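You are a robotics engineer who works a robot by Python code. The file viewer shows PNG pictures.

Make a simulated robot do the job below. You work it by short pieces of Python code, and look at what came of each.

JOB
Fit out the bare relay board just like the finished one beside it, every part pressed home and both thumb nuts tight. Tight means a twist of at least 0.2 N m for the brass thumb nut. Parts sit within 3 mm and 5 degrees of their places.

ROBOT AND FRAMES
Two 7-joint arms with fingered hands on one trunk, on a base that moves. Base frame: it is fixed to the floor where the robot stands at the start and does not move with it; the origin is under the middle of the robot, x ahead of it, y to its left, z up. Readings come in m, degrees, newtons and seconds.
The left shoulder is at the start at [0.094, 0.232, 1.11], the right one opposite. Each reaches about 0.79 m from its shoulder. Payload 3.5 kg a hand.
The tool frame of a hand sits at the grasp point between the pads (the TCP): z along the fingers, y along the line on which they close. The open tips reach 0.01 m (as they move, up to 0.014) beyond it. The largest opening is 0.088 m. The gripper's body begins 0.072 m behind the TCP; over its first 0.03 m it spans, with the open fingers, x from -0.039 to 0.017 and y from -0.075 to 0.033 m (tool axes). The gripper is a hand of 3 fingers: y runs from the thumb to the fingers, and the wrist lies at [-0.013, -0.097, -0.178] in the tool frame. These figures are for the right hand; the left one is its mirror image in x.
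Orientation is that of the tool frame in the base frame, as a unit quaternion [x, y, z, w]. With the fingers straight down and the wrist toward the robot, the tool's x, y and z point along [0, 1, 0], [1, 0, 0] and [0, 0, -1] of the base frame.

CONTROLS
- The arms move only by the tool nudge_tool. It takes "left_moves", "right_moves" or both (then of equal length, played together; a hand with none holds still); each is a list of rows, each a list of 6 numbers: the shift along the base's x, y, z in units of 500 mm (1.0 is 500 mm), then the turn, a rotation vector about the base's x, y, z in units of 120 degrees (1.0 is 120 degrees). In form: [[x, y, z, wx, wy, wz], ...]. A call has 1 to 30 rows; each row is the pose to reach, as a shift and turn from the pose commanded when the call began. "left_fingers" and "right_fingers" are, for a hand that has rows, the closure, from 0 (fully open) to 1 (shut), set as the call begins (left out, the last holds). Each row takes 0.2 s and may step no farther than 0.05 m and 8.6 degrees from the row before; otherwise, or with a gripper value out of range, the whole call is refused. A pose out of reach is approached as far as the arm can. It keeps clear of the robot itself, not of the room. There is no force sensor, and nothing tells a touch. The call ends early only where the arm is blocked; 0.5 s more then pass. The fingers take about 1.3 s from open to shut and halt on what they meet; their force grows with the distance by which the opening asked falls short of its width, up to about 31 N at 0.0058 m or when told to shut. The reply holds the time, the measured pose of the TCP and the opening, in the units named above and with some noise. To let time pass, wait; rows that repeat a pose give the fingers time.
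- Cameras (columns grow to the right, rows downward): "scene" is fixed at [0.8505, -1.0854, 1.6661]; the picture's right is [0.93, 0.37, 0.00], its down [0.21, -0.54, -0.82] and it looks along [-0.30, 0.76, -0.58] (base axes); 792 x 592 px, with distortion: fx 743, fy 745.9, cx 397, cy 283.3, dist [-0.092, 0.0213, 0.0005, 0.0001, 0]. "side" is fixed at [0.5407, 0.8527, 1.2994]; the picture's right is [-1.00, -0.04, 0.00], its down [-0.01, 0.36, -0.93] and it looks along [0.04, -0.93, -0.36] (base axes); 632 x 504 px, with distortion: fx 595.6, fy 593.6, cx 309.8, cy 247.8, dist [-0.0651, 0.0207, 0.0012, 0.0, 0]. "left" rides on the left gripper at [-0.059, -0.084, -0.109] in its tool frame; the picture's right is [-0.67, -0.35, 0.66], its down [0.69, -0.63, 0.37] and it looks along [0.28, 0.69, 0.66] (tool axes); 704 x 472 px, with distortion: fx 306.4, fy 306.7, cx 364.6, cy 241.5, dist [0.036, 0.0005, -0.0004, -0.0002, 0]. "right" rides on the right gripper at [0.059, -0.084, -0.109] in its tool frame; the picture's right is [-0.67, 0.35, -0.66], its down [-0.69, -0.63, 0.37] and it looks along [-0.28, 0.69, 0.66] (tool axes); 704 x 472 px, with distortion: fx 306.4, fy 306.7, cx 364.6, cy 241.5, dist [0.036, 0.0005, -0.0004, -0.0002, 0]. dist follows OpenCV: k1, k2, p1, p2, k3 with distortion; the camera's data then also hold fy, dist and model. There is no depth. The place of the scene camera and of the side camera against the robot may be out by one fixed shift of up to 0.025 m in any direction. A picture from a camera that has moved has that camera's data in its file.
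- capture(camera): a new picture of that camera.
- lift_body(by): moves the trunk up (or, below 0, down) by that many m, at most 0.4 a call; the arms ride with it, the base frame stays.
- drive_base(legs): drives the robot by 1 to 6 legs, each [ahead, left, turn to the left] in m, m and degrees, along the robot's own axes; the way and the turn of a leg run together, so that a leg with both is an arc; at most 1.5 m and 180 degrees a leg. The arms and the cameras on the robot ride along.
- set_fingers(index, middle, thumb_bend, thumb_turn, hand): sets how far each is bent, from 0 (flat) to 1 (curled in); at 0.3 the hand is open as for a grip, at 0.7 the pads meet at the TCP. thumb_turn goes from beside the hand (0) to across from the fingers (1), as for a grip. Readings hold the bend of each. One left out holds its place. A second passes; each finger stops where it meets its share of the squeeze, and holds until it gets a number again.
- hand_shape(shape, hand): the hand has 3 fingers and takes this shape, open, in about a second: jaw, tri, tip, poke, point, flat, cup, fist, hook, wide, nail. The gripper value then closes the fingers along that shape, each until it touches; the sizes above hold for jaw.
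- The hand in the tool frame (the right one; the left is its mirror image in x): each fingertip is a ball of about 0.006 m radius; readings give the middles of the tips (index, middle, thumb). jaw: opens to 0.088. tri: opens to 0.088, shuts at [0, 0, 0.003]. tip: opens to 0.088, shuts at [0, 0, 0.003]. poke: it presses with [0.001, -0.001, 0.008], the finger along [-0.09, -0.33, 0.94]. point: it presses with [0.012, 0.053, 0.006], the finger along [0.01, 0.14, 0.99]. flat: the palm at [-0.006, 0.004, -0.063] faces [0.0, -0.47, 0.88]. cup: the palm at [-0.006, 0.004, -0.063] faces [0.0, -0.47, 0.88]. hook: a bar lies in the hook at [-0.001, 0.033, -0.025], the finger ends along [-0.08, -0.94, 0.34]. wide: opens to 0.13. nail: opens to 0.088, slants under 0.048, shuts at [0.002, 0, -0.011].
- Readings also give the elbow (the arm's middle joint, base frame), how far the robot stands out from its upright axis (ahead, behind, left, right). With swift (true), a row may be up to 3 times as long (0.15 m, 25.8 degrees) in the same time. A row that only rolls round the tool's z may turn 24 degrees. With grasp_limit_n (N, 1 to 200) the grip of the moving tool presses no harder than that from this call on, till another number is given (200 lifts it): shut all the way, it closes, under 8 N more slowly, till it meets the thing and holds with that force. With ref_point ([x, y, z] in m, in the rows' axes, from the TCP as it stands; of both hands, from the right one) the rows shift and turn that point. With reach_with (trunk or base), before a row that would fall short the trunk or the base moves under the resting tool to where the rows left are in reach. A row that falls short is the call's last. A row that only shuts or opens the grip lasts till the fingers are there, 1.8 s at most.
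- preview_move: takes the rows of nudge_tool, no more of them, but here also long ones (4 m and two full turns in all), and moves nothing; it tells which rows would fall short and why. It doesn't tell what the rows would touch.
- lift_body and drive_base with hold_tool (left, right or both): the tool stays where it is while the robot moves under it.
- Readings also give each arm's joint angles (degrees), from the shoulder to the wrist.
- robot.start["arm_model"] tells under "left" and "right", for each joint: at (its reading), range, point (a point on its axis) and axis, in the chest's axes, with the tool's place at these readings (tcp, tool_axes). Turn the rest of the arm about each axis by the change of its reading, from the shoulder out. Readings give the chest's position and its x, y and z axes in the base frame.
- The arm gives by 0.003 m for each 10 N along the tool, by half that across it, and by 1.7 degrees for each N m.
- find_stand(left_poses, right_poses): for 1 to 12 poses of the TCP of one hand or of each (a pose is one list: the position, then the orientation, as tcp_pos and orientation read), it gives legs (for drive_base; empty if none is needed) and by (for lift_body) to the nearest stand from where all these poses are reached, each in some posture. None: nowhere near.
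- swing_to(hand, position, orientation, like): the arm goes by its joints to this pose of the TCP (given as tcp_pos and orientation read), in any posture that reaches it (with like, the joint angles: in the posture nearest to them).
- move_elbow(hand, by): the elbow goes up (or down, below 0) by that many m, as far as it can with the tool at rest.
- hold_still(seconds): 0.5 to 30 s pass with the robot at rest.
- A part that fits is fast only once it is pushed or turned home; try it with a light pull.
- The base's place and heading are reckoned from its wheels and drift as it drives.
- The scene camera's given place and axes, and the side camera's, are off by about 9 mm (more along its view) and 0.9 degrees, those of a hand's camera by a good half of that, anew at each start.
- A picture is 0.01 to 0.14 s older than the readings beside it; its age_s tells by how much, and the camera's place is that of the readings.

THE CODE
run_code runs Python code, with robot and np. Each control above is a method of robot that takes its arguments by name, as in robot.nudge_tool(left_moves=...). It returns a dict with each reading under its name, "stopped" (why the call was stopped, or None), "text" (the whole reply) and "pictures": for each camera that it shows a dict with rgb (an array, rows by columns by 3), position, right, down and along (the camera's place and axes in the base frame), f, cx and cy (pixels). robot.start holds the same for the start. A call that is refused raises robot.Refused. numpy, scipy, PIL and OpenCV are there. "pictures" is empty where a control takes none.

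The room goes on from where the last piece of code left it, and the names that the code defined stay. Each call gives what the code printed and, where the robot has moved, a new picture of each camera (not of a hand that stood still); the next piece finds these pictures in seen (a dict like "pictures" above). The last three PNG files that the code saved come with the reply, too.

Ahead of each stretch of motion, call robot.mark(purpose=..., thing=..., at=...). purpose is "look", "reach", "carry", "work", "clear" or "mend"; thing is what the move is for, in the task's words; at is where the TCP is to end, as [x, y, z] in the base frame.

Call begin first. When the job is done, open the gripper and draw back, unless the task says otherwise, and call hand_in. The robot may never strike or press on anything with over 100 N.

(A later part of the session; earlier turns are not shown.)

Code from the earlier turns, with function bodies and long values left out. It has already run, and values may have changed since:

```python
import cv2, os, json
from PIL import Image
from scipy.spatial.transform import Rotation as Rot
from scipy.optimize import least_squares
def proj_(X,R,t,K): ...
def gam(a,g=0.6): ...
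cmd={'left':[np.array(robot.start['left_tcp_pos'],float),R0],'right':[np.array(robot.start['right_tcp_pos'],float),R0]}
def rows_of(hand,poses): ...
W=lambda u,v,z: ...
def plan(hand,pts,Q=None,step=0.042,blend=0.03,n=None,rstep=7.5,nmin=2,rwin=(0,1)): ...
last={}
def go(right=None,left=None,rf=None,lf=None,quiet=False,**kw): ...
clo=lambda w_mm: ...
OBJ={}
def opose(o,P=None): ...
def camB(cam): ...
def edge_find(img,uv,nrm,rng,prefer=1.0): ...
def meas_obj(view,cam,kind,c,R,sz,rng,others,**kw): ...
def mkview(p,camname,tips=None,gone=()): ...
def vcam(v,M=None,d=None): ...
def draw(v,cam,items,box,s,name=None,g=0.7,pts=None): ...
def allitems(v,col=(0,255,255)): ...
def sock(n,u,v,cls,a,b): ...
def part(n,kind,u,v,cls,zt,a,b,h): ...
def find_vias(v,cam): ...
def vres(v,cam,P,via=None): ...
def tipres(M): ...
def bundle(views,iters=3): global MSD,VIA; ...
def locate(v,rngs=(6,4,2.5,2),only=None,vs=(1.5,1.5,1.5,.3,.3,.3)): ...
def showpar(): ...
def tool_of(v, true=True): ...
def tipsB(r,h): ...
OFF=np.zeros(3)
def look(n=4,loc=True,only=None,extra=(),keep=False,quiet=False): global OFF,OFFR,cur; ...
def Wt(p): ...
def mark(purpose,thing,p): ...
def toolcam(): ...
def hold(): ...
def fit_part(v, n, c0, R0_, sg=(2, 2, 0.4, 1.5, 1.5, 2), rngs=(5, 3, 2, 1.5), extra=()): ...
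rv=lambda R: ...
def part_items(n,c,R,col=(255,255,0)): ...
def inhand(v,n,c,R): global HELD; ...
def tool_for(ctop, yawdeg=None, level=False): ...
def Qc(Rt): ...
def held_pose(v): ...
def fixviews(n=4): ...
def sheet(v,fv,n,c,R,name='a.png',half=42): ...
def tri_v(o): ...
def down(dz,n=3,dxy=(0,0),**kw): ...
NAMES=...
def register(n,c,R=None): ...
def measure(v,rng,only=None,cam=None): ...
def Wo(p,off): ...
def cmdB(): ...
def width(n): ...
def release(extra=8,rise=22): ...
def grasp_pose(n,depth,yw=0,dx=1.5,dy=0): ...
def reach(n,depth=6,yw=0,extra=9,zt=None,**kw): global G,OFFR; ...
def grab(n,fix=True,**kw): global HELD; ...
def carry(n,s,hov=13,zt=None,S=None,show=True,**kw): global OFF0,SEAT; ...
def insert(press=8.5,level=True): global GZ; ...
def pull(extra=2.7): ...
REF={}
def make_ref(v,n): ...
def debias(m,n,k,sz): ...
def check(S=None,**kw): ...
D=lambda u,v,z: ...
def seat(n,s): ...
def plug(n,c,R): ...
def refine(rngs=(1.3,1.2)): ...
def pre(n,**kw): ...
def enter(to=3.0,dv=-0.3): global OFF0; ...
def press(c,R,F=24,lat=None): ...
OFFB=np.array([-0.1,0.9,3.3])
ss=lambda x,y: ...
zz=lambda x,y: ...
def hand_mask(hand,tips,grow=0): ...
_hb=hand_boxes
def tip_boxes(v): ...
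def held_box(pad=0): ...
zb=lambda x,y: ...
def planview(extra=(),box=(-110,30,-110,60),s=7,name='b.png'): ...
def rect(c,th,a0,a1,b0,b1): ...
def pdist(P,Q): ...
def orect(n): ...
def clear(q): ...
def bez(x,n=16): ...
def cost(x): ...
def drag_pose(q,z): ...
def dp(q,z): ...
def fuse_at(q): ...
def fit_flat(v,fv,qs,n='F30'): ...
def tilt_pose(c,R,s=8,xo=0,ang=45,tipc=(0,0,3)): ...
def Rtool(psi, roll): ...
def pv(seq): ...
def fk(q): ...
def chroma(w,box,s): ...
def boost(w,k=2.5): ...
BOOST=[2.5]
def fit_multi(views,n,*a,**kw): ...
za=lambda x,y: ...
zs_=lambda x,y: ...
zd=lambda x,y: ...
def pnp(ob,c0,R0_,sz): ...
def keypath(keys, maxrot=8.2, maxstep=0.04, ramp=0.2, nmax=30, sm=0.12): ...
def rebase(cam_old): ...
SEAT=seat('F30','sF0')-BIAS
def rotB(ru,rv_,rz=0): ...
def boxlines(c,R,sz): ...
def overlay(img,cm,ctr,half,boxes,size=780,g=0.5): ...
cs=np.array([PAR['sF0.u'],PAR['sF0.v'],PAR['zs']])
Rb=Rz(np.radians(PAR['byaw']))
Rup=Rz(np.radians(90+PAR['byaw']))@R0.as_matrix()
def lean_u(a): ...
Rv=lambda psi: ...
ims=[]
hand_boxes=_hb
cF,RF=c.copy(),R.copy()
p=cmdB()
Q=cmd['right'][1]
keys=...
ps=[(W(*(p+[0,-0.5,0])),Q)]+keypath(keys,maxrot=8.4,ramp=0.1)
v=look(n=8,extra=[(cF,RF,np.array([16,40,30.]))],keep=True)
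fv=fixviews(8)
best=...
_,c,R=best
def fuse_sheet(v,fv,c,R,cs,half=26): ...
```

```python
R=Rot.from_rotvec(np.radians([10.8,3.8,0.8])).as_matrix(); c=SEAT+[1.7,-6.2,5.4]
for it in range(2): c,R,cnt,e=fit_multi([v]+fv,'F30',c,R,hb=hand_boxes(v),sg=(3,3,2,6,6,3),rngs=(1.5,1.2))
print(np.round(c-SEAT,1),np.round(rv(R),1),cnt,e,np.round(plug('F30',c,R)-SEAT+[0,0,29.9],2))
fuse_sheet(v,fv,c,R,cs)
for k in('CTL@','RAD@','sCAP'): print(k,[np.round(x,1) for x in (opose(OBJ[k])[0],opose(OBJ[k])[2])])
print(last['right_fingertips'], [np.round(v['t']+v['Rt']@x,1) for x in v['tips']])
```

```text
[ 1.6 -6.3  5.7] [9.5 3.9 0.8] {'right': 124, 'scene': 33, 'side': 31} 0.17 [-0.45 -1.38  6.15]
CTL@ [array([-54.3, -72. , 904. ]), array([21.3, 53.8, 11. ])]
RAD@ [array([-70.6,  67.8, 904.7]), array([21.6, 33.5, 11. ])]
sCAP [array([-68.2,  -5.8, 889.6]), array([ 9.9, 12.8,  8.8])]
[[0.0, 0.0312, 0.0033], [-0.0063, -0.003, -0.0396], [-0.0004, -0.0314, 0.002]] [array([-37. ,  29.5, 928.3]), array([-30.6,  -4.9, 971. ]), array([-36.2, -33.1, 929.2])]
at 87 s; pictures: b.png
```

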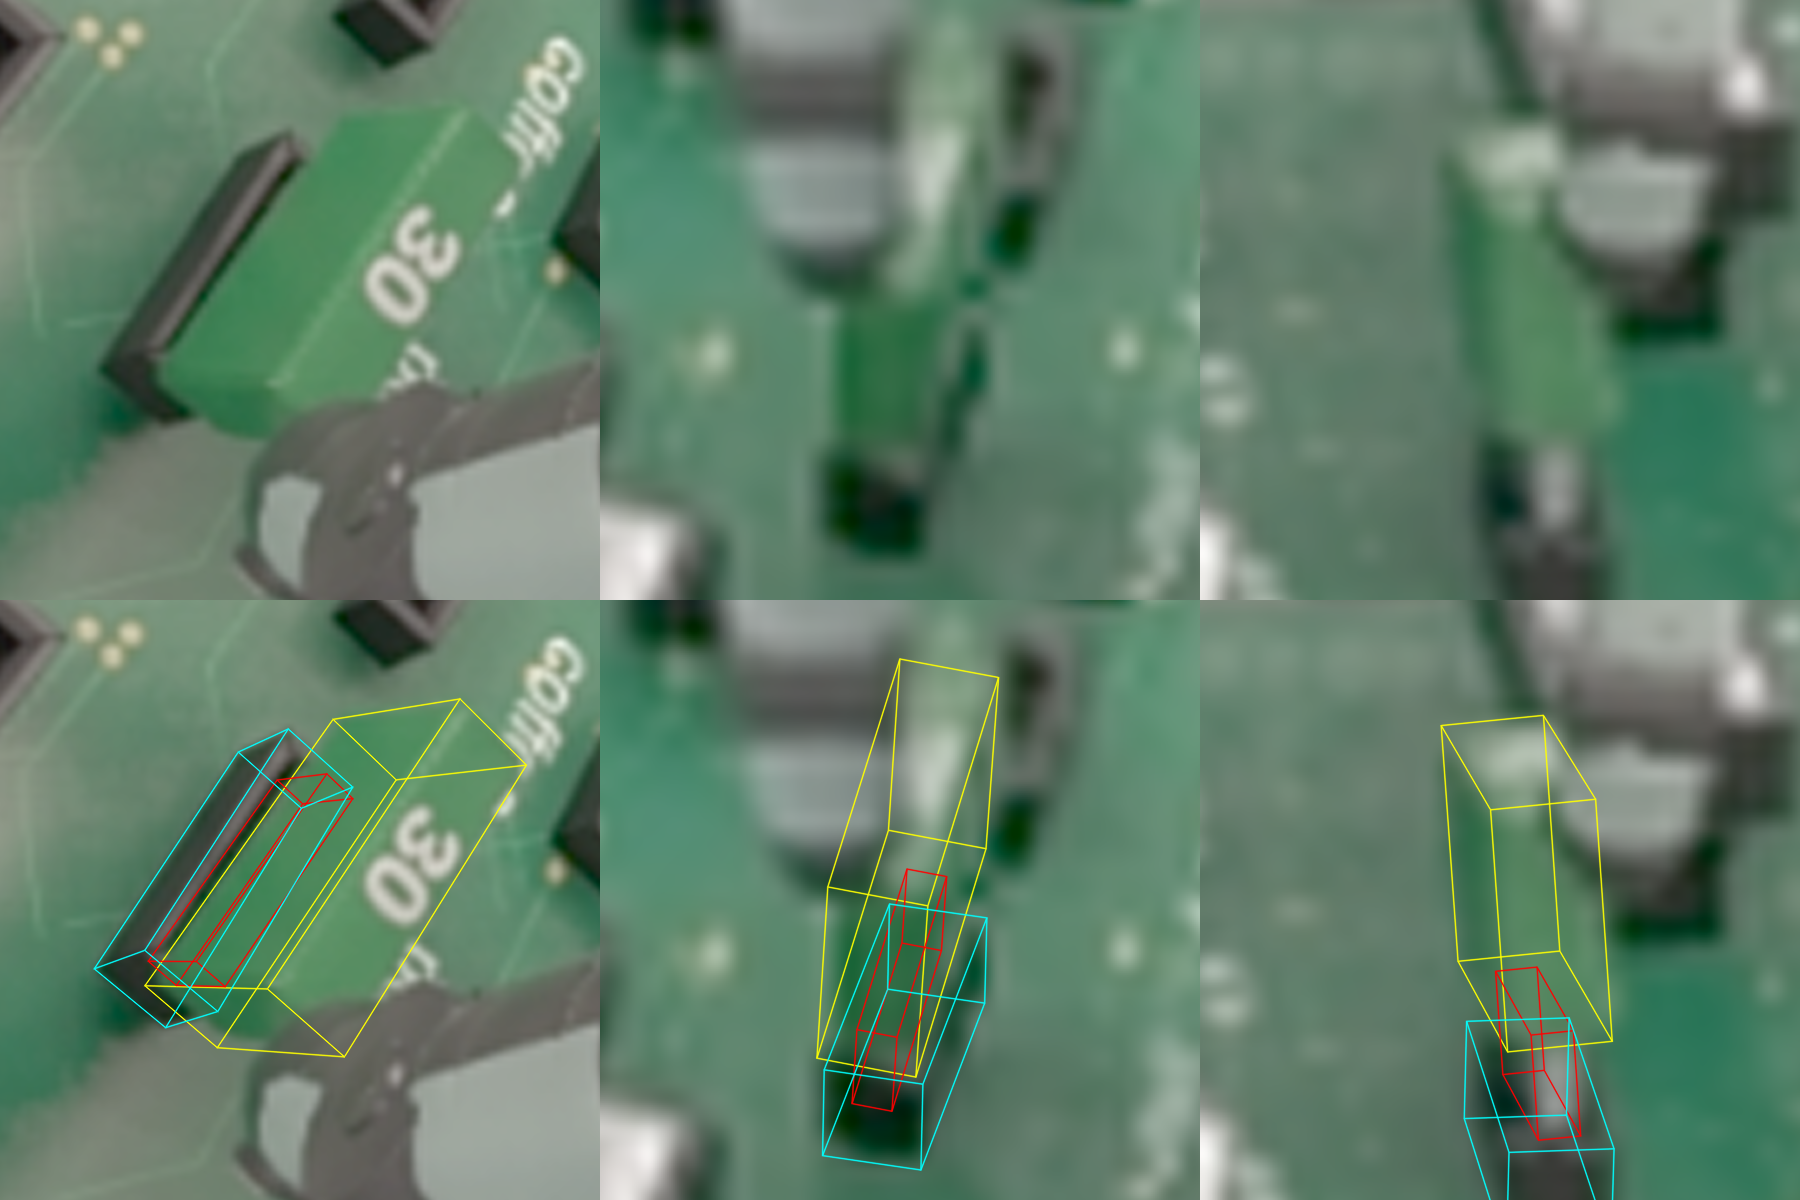

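```python
G=np.array([-36.4,-4.0,911.0]); mark('reach',NAMES['F30'],G)
go(right=plan('right',[Wt(G)],Qc(Rup),n=4),rf=clo(48))
v=look(extra=[(c,R,np.array([12,32,30.]))]); OFF0=OFF.copy()
e=v['t']-G; print(np.round(e,1))
```

```text
t=88.4 stop None cmdB [-36.5  -7.2 908.3] err [-1.   2.1  3.8] rot [ 0.03 -0.32  0.16] w 0.0479
look (345, 0.2) tool [-36.4  -4.4 911.7] vis-nom [0.2 0.5 0.5] off [0.1 2.8 3.4] [ 0.07 -0.4   0.16] tcp-reading [-1.1 -0.7  0.4]
[-0.  -0.4  0.7]
at 88 s; pictures: scene, right, side
```

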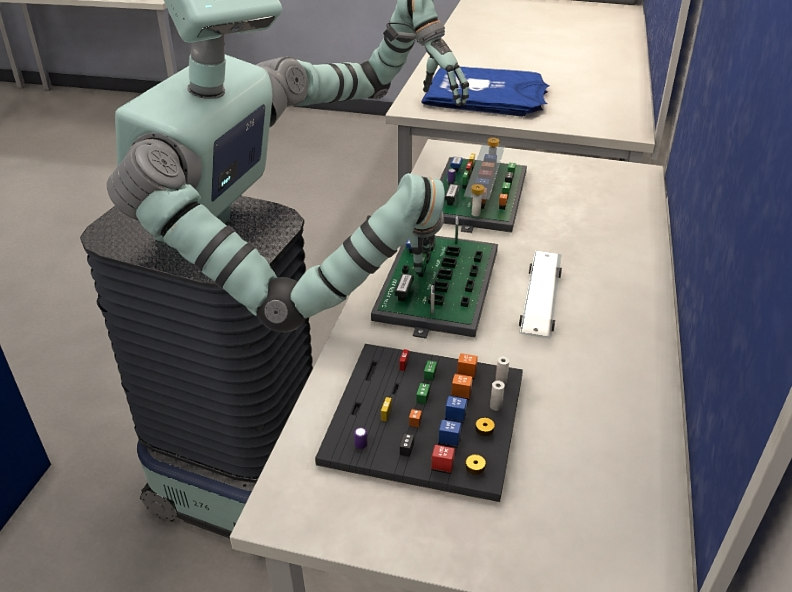

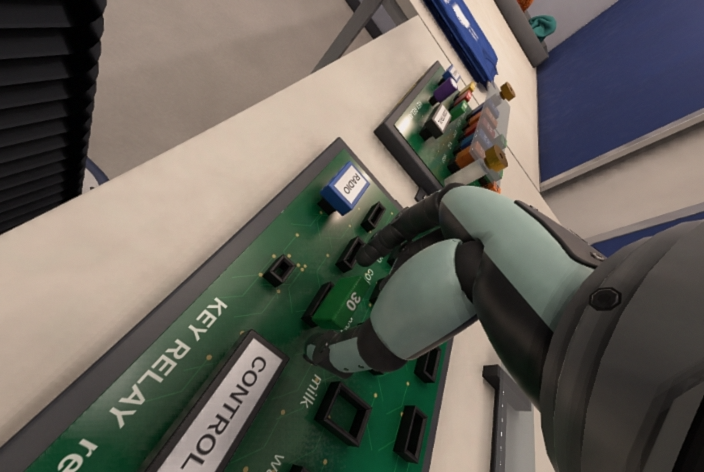

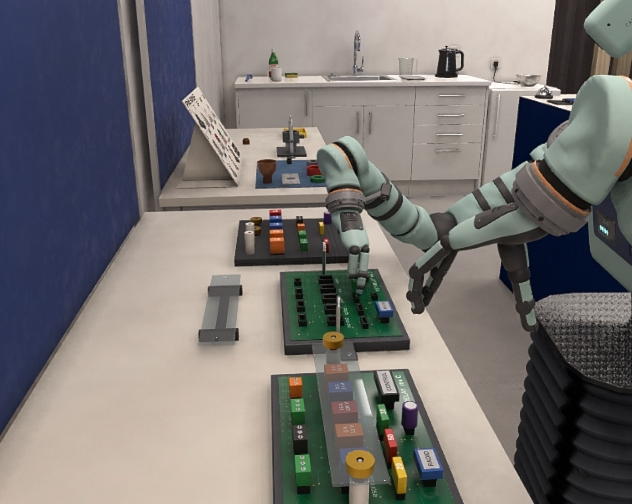

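```python
go(right=hold(),rf=1.0,grasp_limit_n=18)
v=look(quiet=True); inhand(v,'F30',SEAT+[0.8,0,6],Rot.from_rotvec(np.radians([1,2,0])).as_matrix())
c,R=check(SEAT,sg=(2,2,1.5,4,4,3),rngs=(2.5,1.5,1.2)); print(last['right_fingertips'],last['right_grip_width'],np.round(HELD['c'],1))
fuse_sheet(cur,fixviews(),c,R,cs)
```

```text
t=89.9 stop None cmdB [-36.5  -7.2 908.3] err [-0.6  2.   2.1] rot [ 0.03 -0.2   0.16] w 0.0257
  tool [-35.9  -4.4 911. ] off [0.6 2.8 2.7] [-0.  -0.4  0.1] | slip [0.9 0.5 1.1] rot [-5.6  5.6 -4.8] {'right': 61, 'scene': 6, 'side': 19} 0.18 | to seat [1.7 0.5 7.1]
     plug tip off [-1.35 -2.24]
[[0.0003, 0.0166, 0.0023], [-0.0082, -0.0032, -0.0423], [0.0001, -0.019, 0.002]] 0.0257 [-0.4  1.5 -6.4]
at 90 s; pictures: scene, right, side, a.png, b.png
```

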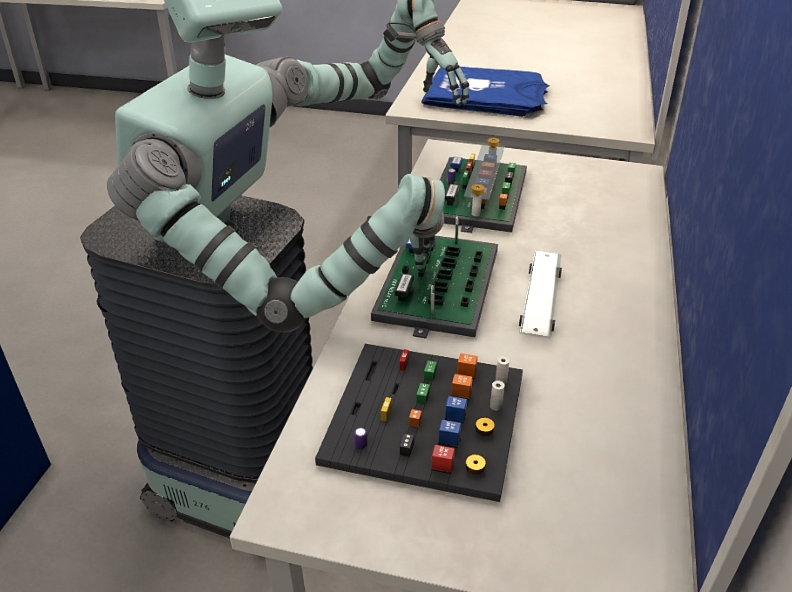

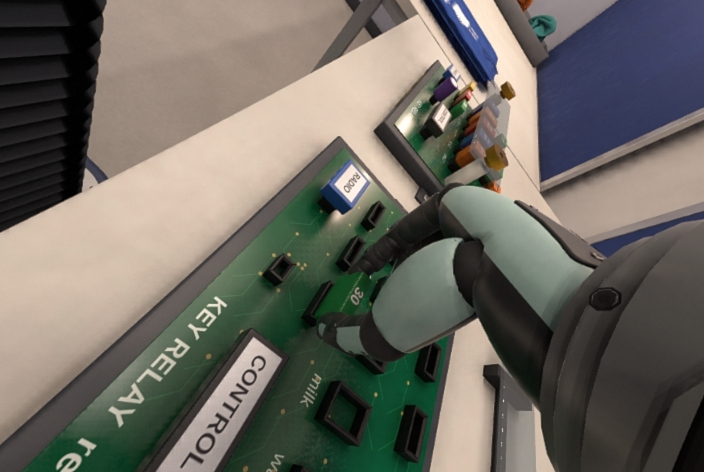

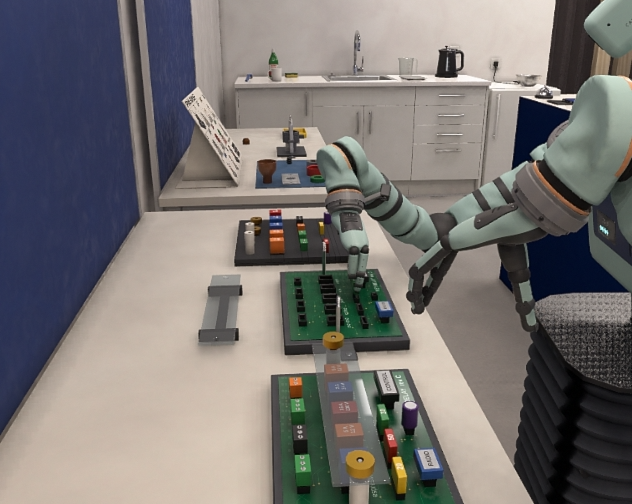

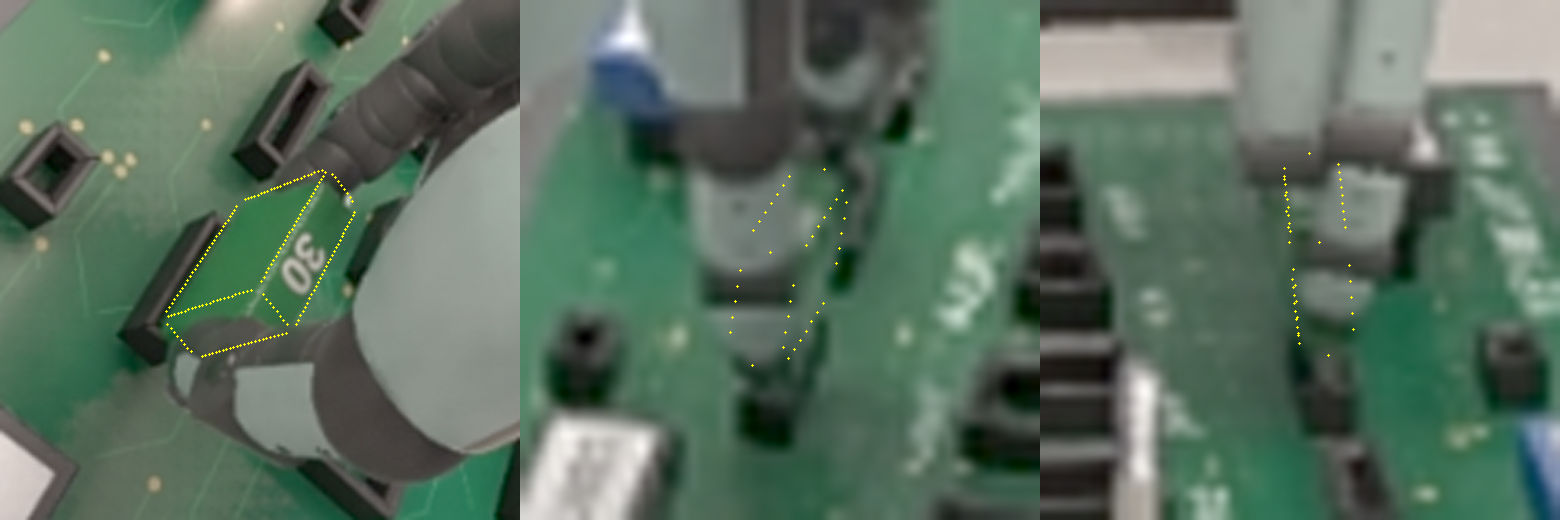

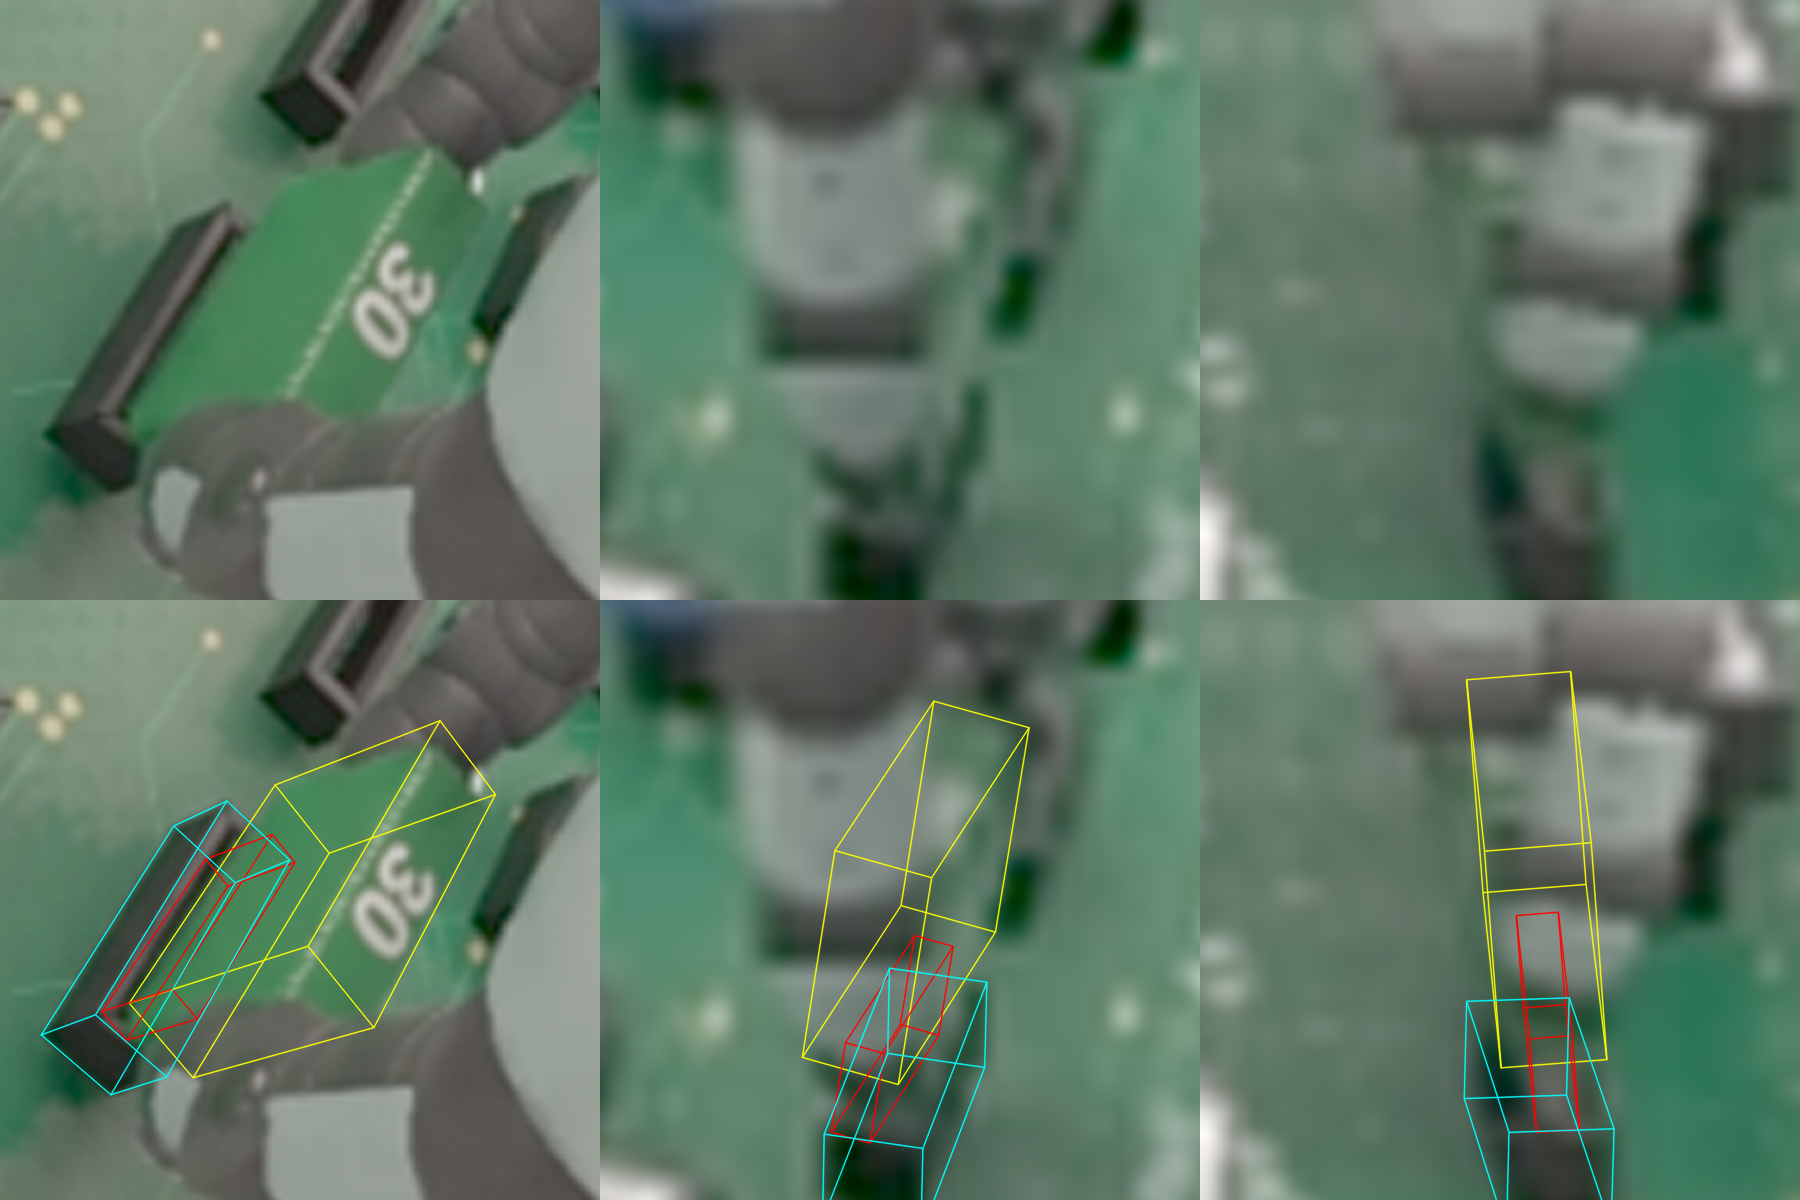

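```python
v=look(n=12,extra=[held_box()],quiet=True)
R=Rot.from_rotvec(np.radians([5.5,2.5,0.5])).as_matrix(); c=SEAT+[0,0,6-29.9]+R[:,2]*29.9
for it in range(2): c,R,cnt,e=fit_multi([v],'F30',c,R,hb=hand_boxes(v),sg=(1,1,0.5,2,2,1),rngs=(1.5,1.2))
print(np.round(c-SEAT,1),np.round(rv(R),1),cnt,e,np.round(plug('F30',c,R)-SEAT+[0,0,29.9],2))
fuse_sheet(v,fixviews(),c,R,cs)
```

```text
[ 1.1 -3.5  5.8] [ 7.5  2.3 -2.1] {'right': 58} 0.3 [-0.02  0.43  6.03]
at 90 s; pictures: b.png
```

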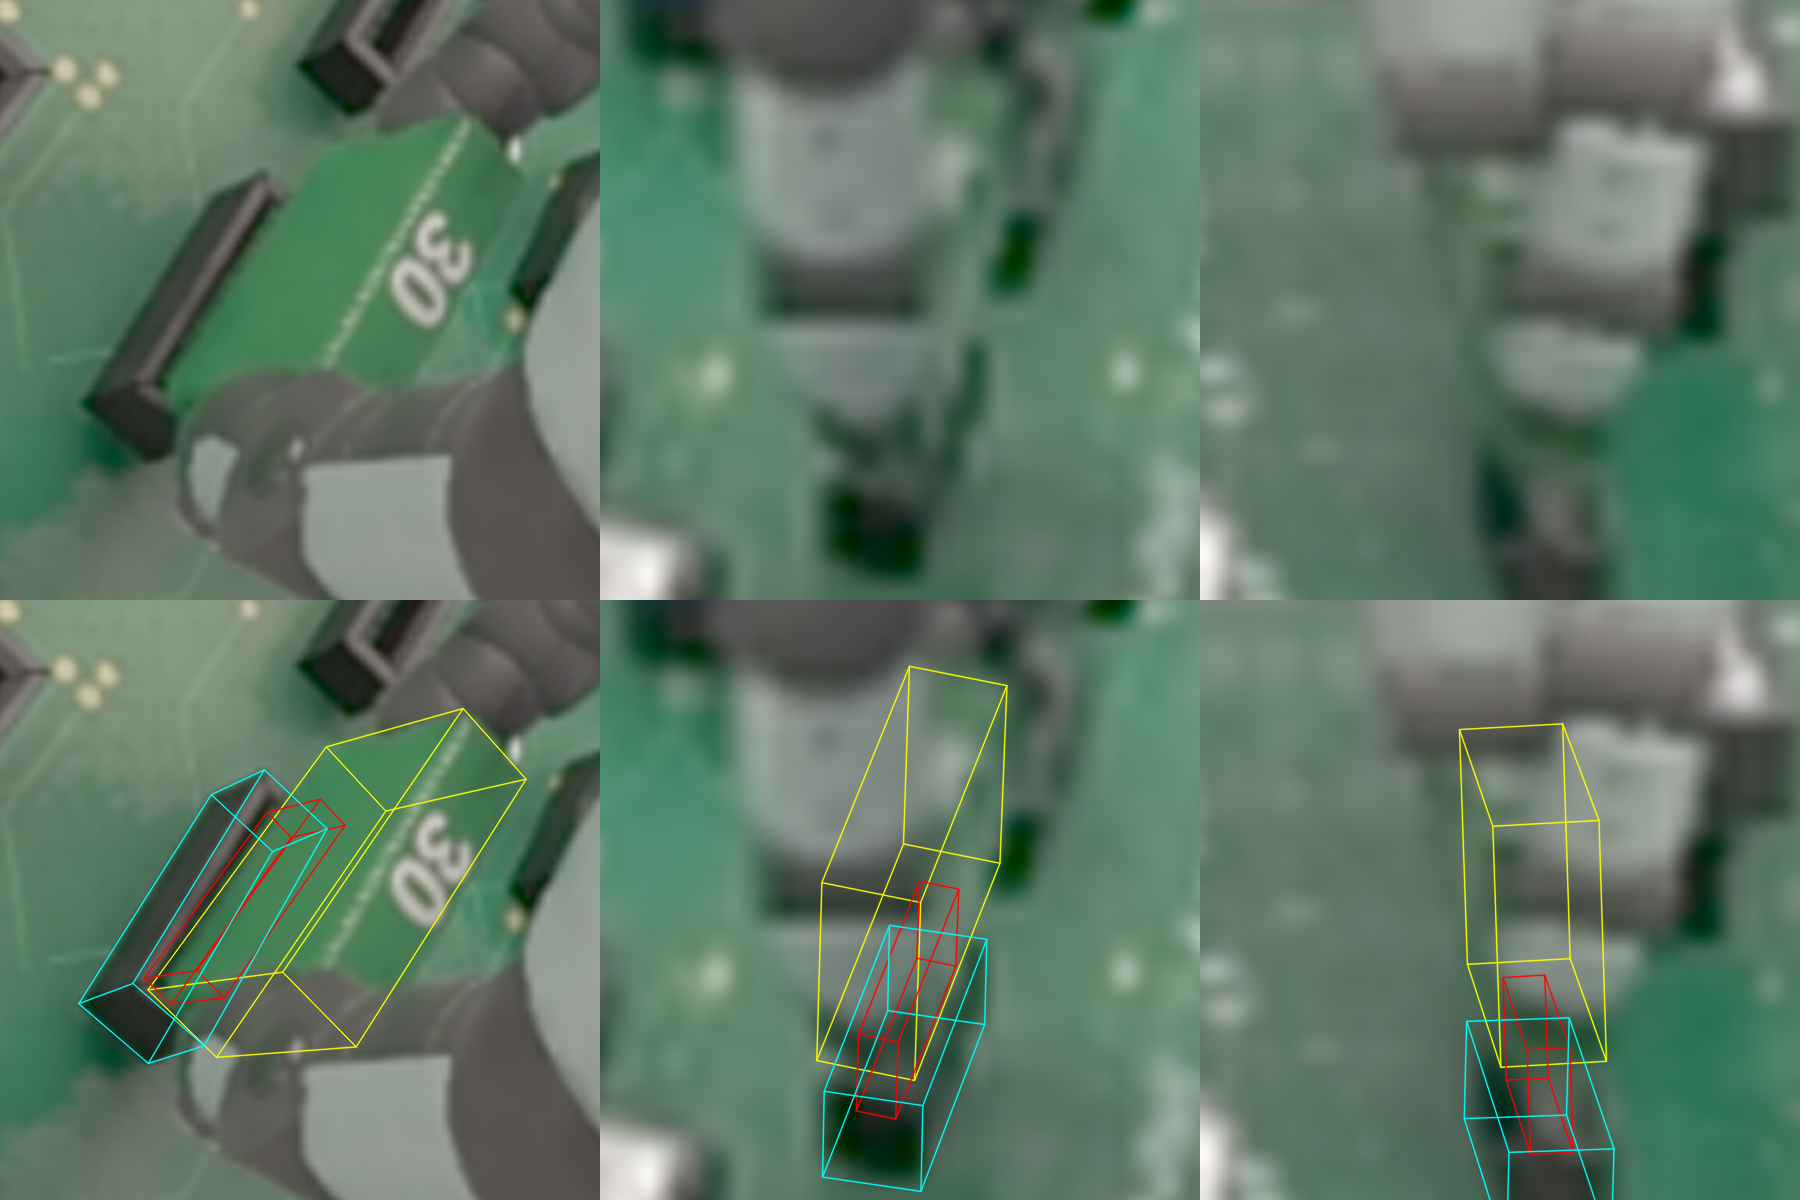

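```python
cm=vcam(v); ctr=SEAT+[0,0,-6]
def zoomer(img,cm,ctr,half,size=1000,g=0.6):
    q=proj_(np.array(ctr,float),*cm)[0]; hp=int(half*cm[2][0]/((ctr-cm[1])@cm[0][2])); x0,y0=int(q[0]-hp),int(q[1]-hp); s=size/(2*hp)
    M=np.array([[s,0,-x0*s+(s-1)/2],[0,s,-y0*s+(s-1)/2]]); im=cv2.warpAffine(gam(img,g),M,(size,size),flags=cv2.INTER_CUBIC)
    return im,(lambda p:(np.array(p,float)-(s-1)/2)/s+[x0,y0])
im,back=zoomer(v['rgb'],cm,ctr,24)
f=im.astype(float); g_=f[...,1]-0.5*(f[...,0]+f[...,2]); g_=np.clip((g_-15)/50*255,0,255).astype(np.uint8)
Image.fromarray(np.hstack([im,np.dstack([g_]*3)])).save('b.png')
```

```text
at 90 s; pictures: b.png
```

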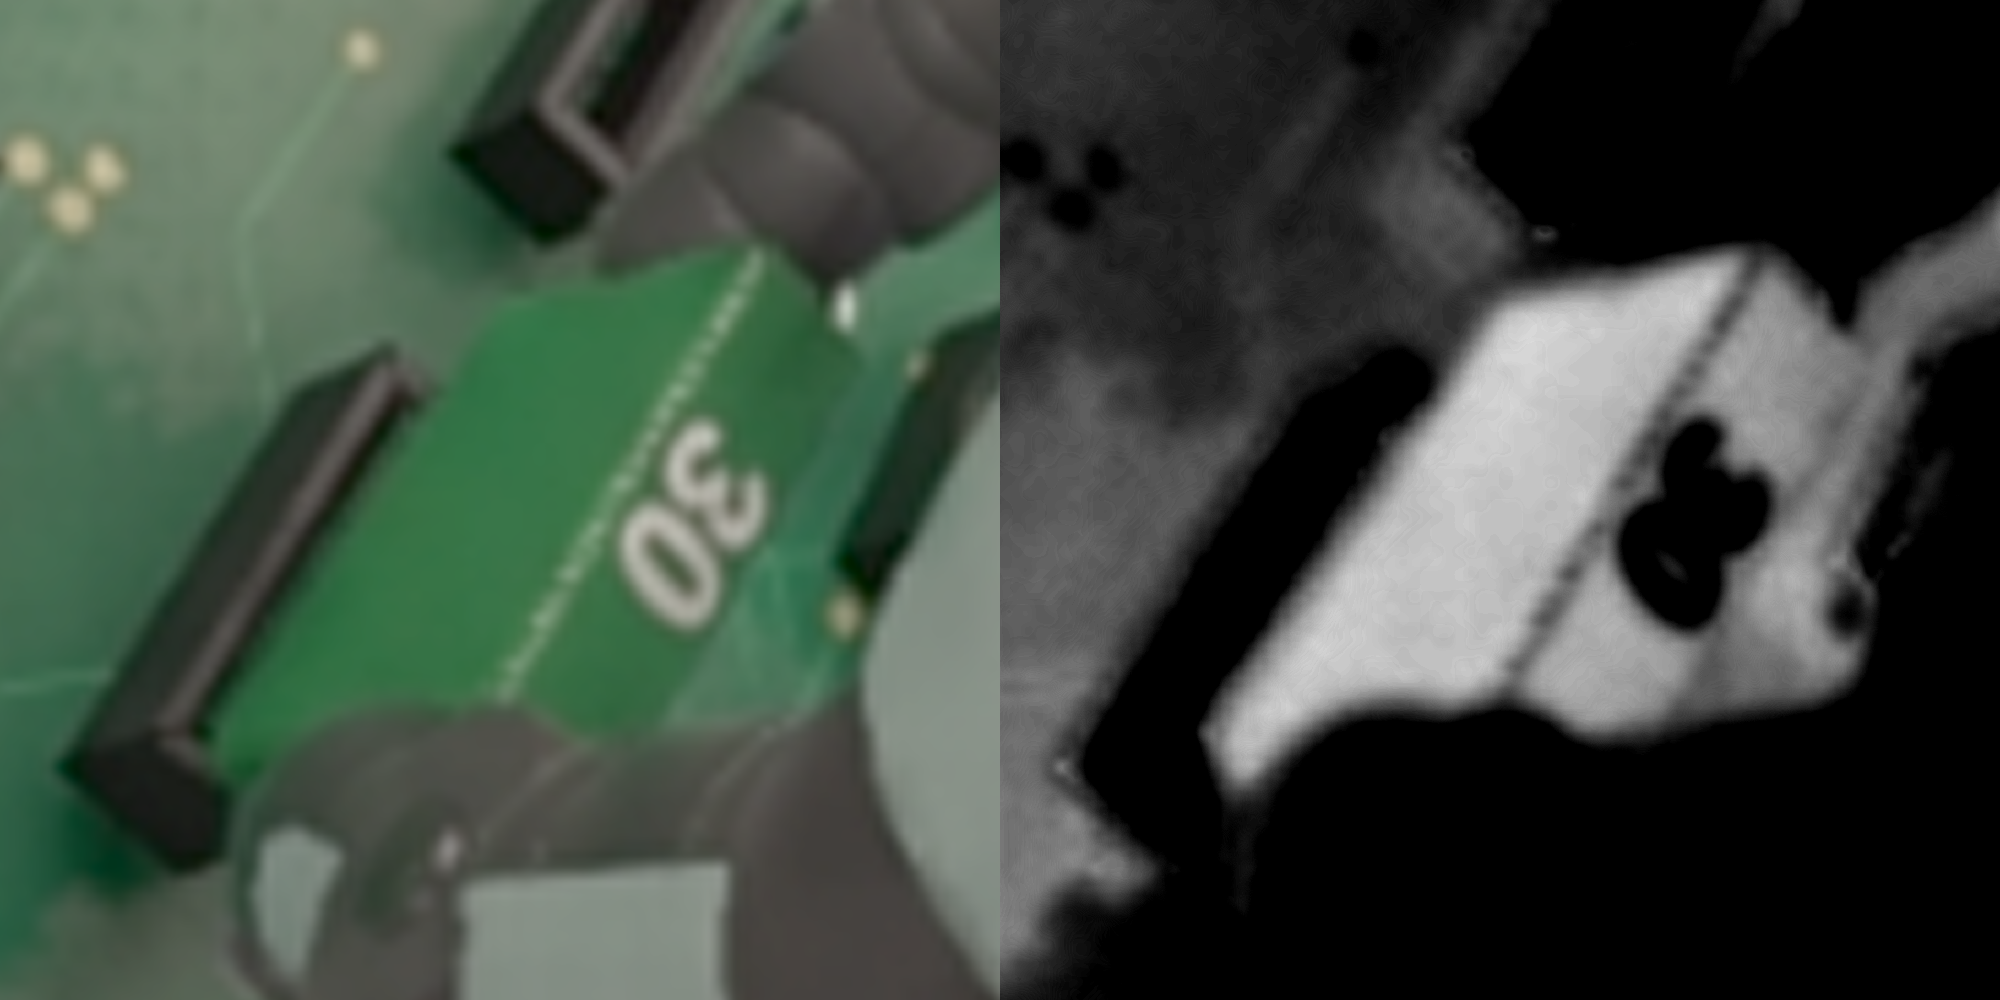

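```python
a,b,h=4.31,14.19,20.47
lines=[((-a+.3,-b,-.3),(-a+.3,b,-.3),[(757,262),(625,490),(503,693)]),
       ((a,-b,-0.3),(a,b,-0.3),[(850,375),(665,718)]),
       ((-a,-b,-h),(-a,b,-h),[(480,318),(330,548),(215,725)]),
       ((-a,b,0),(-a,b,-h),[(520,290),(730,245)]),
       ((-a,b,0),(a,b,0),[(785,265),(840,325)]),
       ((-a,-b,-h),(a,-b,-h),[(222,775)])]
def linefit(lines,back,cm,c0,R0_,prior):
    def ps(x): return c0+x[:3],Rot.from_rotvec(np.radians(x[3:])).as_matrix()@R0_
    def f(x):
        c,R=ps(x); r=[]
        for A,B,pts in lines:
            uv=proj_(np.array([c+R@np.array(A),c+R@np.array(B)]),*cm); d=uv[1]-uv[0]; n=np.array([-d[1],d[0]])/np.linalg.norm(d)
            r+=[(back(p)-uv[0])@n/0.3 for p in pts]
        return np.r_[r,prior(c,R)]
    s=least_squares(f,np.zeros(6)); print(np.round(s.fun,1)); return ps(s.x)
c,R=linefit(lines,back,cm,c,R,lambda c,R:np.r_[(plug('F30',c,R)-SEAT+[0,0,29.9-6])/[0.4,0.5,0.5],rv(R)[2]/1.0])
print(np.round(c-SEAT,1),np.round(rv(R),1),np.round(plug('F30',c,R)-SEAT+[0,0,29.9],2))
inhand(v,'F30',c,R); print(np.round(HELD['c'],1))
```

```text
[ 1.3  1.5  0.6 -2.4 -2.2  0.8  0.3  0.1  0.7 -0.   0.7 -0.  -0.3 -1.   0.8 -1.4  0.5]
[ 2.9 -2.1  5. ] [4.8 6.4 0.5] [-0.38  0.38  5.3 ]
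[-1.7 -1.1 -4.4]
at 90 s; pictures: none, as the robot has not moved
```

```python
c=SEAT+[2.5,-2.3,5.6]; R=Rot.from_rotvec(np.radians([4.8,5.4,0.4])).as_matrix(); inhand(v,'F30',c,R)
def make_ref2(v,n,c,R):
    cam=vcam(v); REF[n]={}
    oth=[opose(q) for k,q in OBJ.items() if k!=n and k not in v['gone'] and q['grp']=='part']
    sz=opose(OBJ[n])[2]; vv=boost(v,BOOST[0]) if n in('F30','Tg1','Tg2') else v
    m=meas_obj(vv,cam,OBJ[n]['kind'],c,R,sz,1.3,oth,ds=1.0)
    r=((proj_(c+(m['L']*sz)@R.T,*cam)-m['pt'])*m['n']).sum(1); REF[n][n]=(m['L'],m['n'],r,m['w'])
make_ref2(v,'F30',c,R); v_ref=v
OFF0=OFF.copy()+[0,0,0.3]
t,Rt=tool_for(SEAT,level=True); mark('work',NAMES['F30'],t); g=t-OFF0; print(np.round(g,1),cmdB())
ps=plan('right',[W(*(g+[0,0,5.2]))],Qc(Rt),n=3); Q=ps[-1][1]
ps+=[(W(*(g+[0,0,z])),Q) for z in(3,0.8,-1.2)]
go(right=ps,grasp_limit_n=24)
c,R=check(SEAT,sg=(.7,.7,1,1.5,1.5,1),rngs=(1.5,1.2)); print('push',(OFF[2]-OFF0[2])/0.3,last['right_fingertips'])
```

```text
[-38.5  -5.3 902.2] [-36.5249  -7.1621 908.3085]
t=91.4 stop None cmdB [-38.5  -5.3 901. ] err [-0.8  2.4  5.6] rot [ 0.07 -0.3  -0.2 ] w 0.0223
  tool [-39.3  -2.3 908.2] off [-0.7  3.   7.2] [ 0.2 -0.4 -0.2] | slip [0.  0.2 0.1] rot [ 0.5 -0.7  2.9] {'right': 38, 'scene': 16, 'side': 21} 0.14 | to seat [-1.3  0.4  3.1]
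     plug tip off [-0.93  0.64]
push 13.946903617205106 [[0.0016, 0.0166, 0.0031], [-0.0063, -0.0026, -0.0493], [0.0002, -0.0176, 0.0018]]
at 91 s; pictures: scene, right, side, a.png
```

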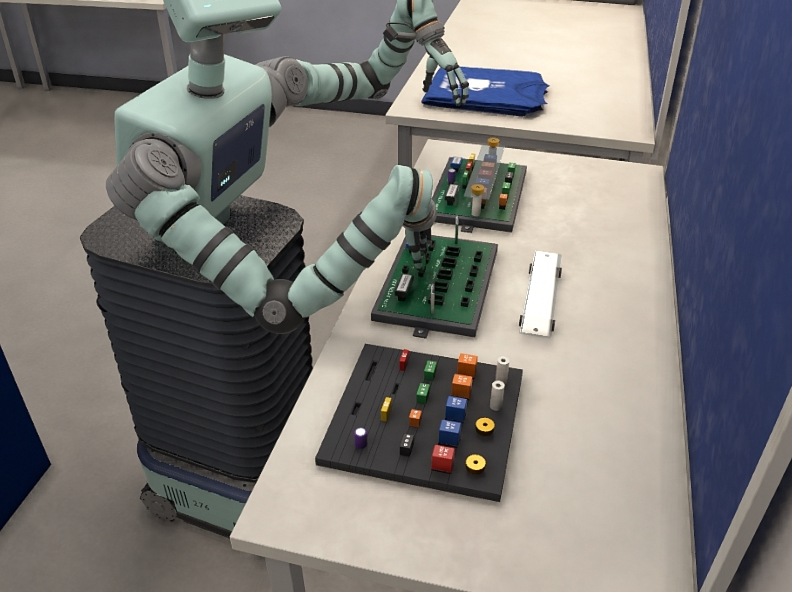

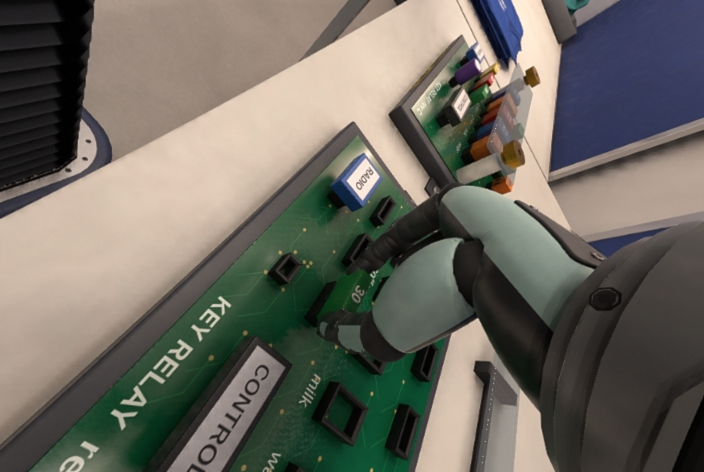

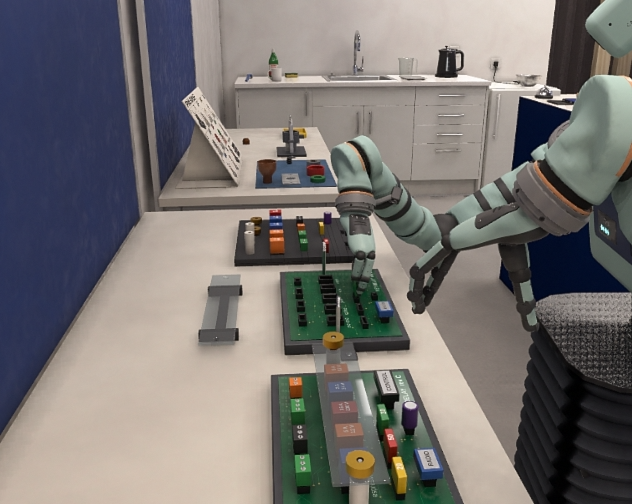

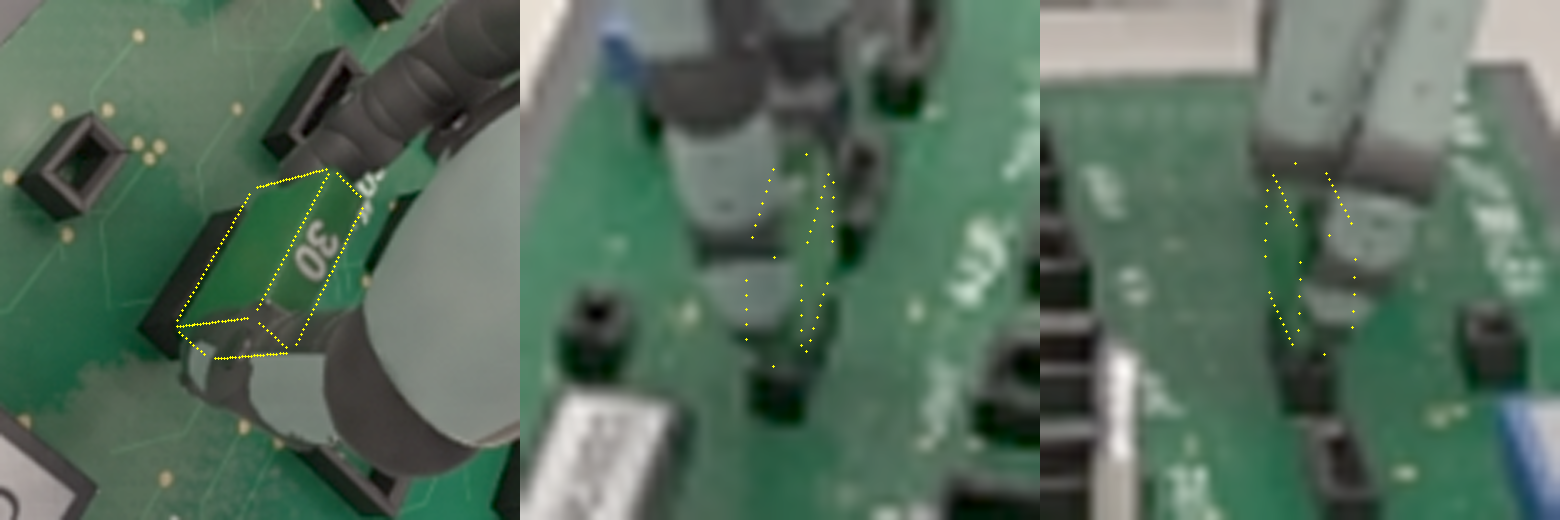

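```python
p,Q=cmd['right']
go(right=[(p+D(0.8,-0.3,-1.5),Q),(p+D(1.2,-0.4,-4),Q),(p+D(1.3,-0.5,-6.4),Q)])
c,R=check(SEAT,sg=(.7,.7,1,1.5,1.5,1),rngs=(1.5,1.2)); print('push',(OFF[2]-OFF0[2])/0.3,last['right_fingertips'])
fuse_sheet(cur,fixviews(),c,R,cs)
```

```text
t=92.4 stop None cmdB [-37.2  -5.8 894.6] err [-1.5  3.9  6.8] rot [ 0.06 -0.41 -0.08] w 0.0226
  tool [-37.8  -2.4 903. ] off [-0.6  3.3  8.4] [ 0.2 -0.5 -0.1] | slip [0.9 0.2 0.1] rot [ 0.9 -0.7  2.9] {'right': 59, 'scene': 20, 'side': 18} 0.24 | to seat [ 1.   0.5 -2.1]
     plug tip off [1.34 0.92]
push 17.82426197806467 [[0.0009, 0.0159, 0.0026], [-0.0063, -0.0026, -0.0493], [-0.0003, -0.0185, 0.0016]]
at 92 s; pictures: scene, right, side, a.png, b.png
```

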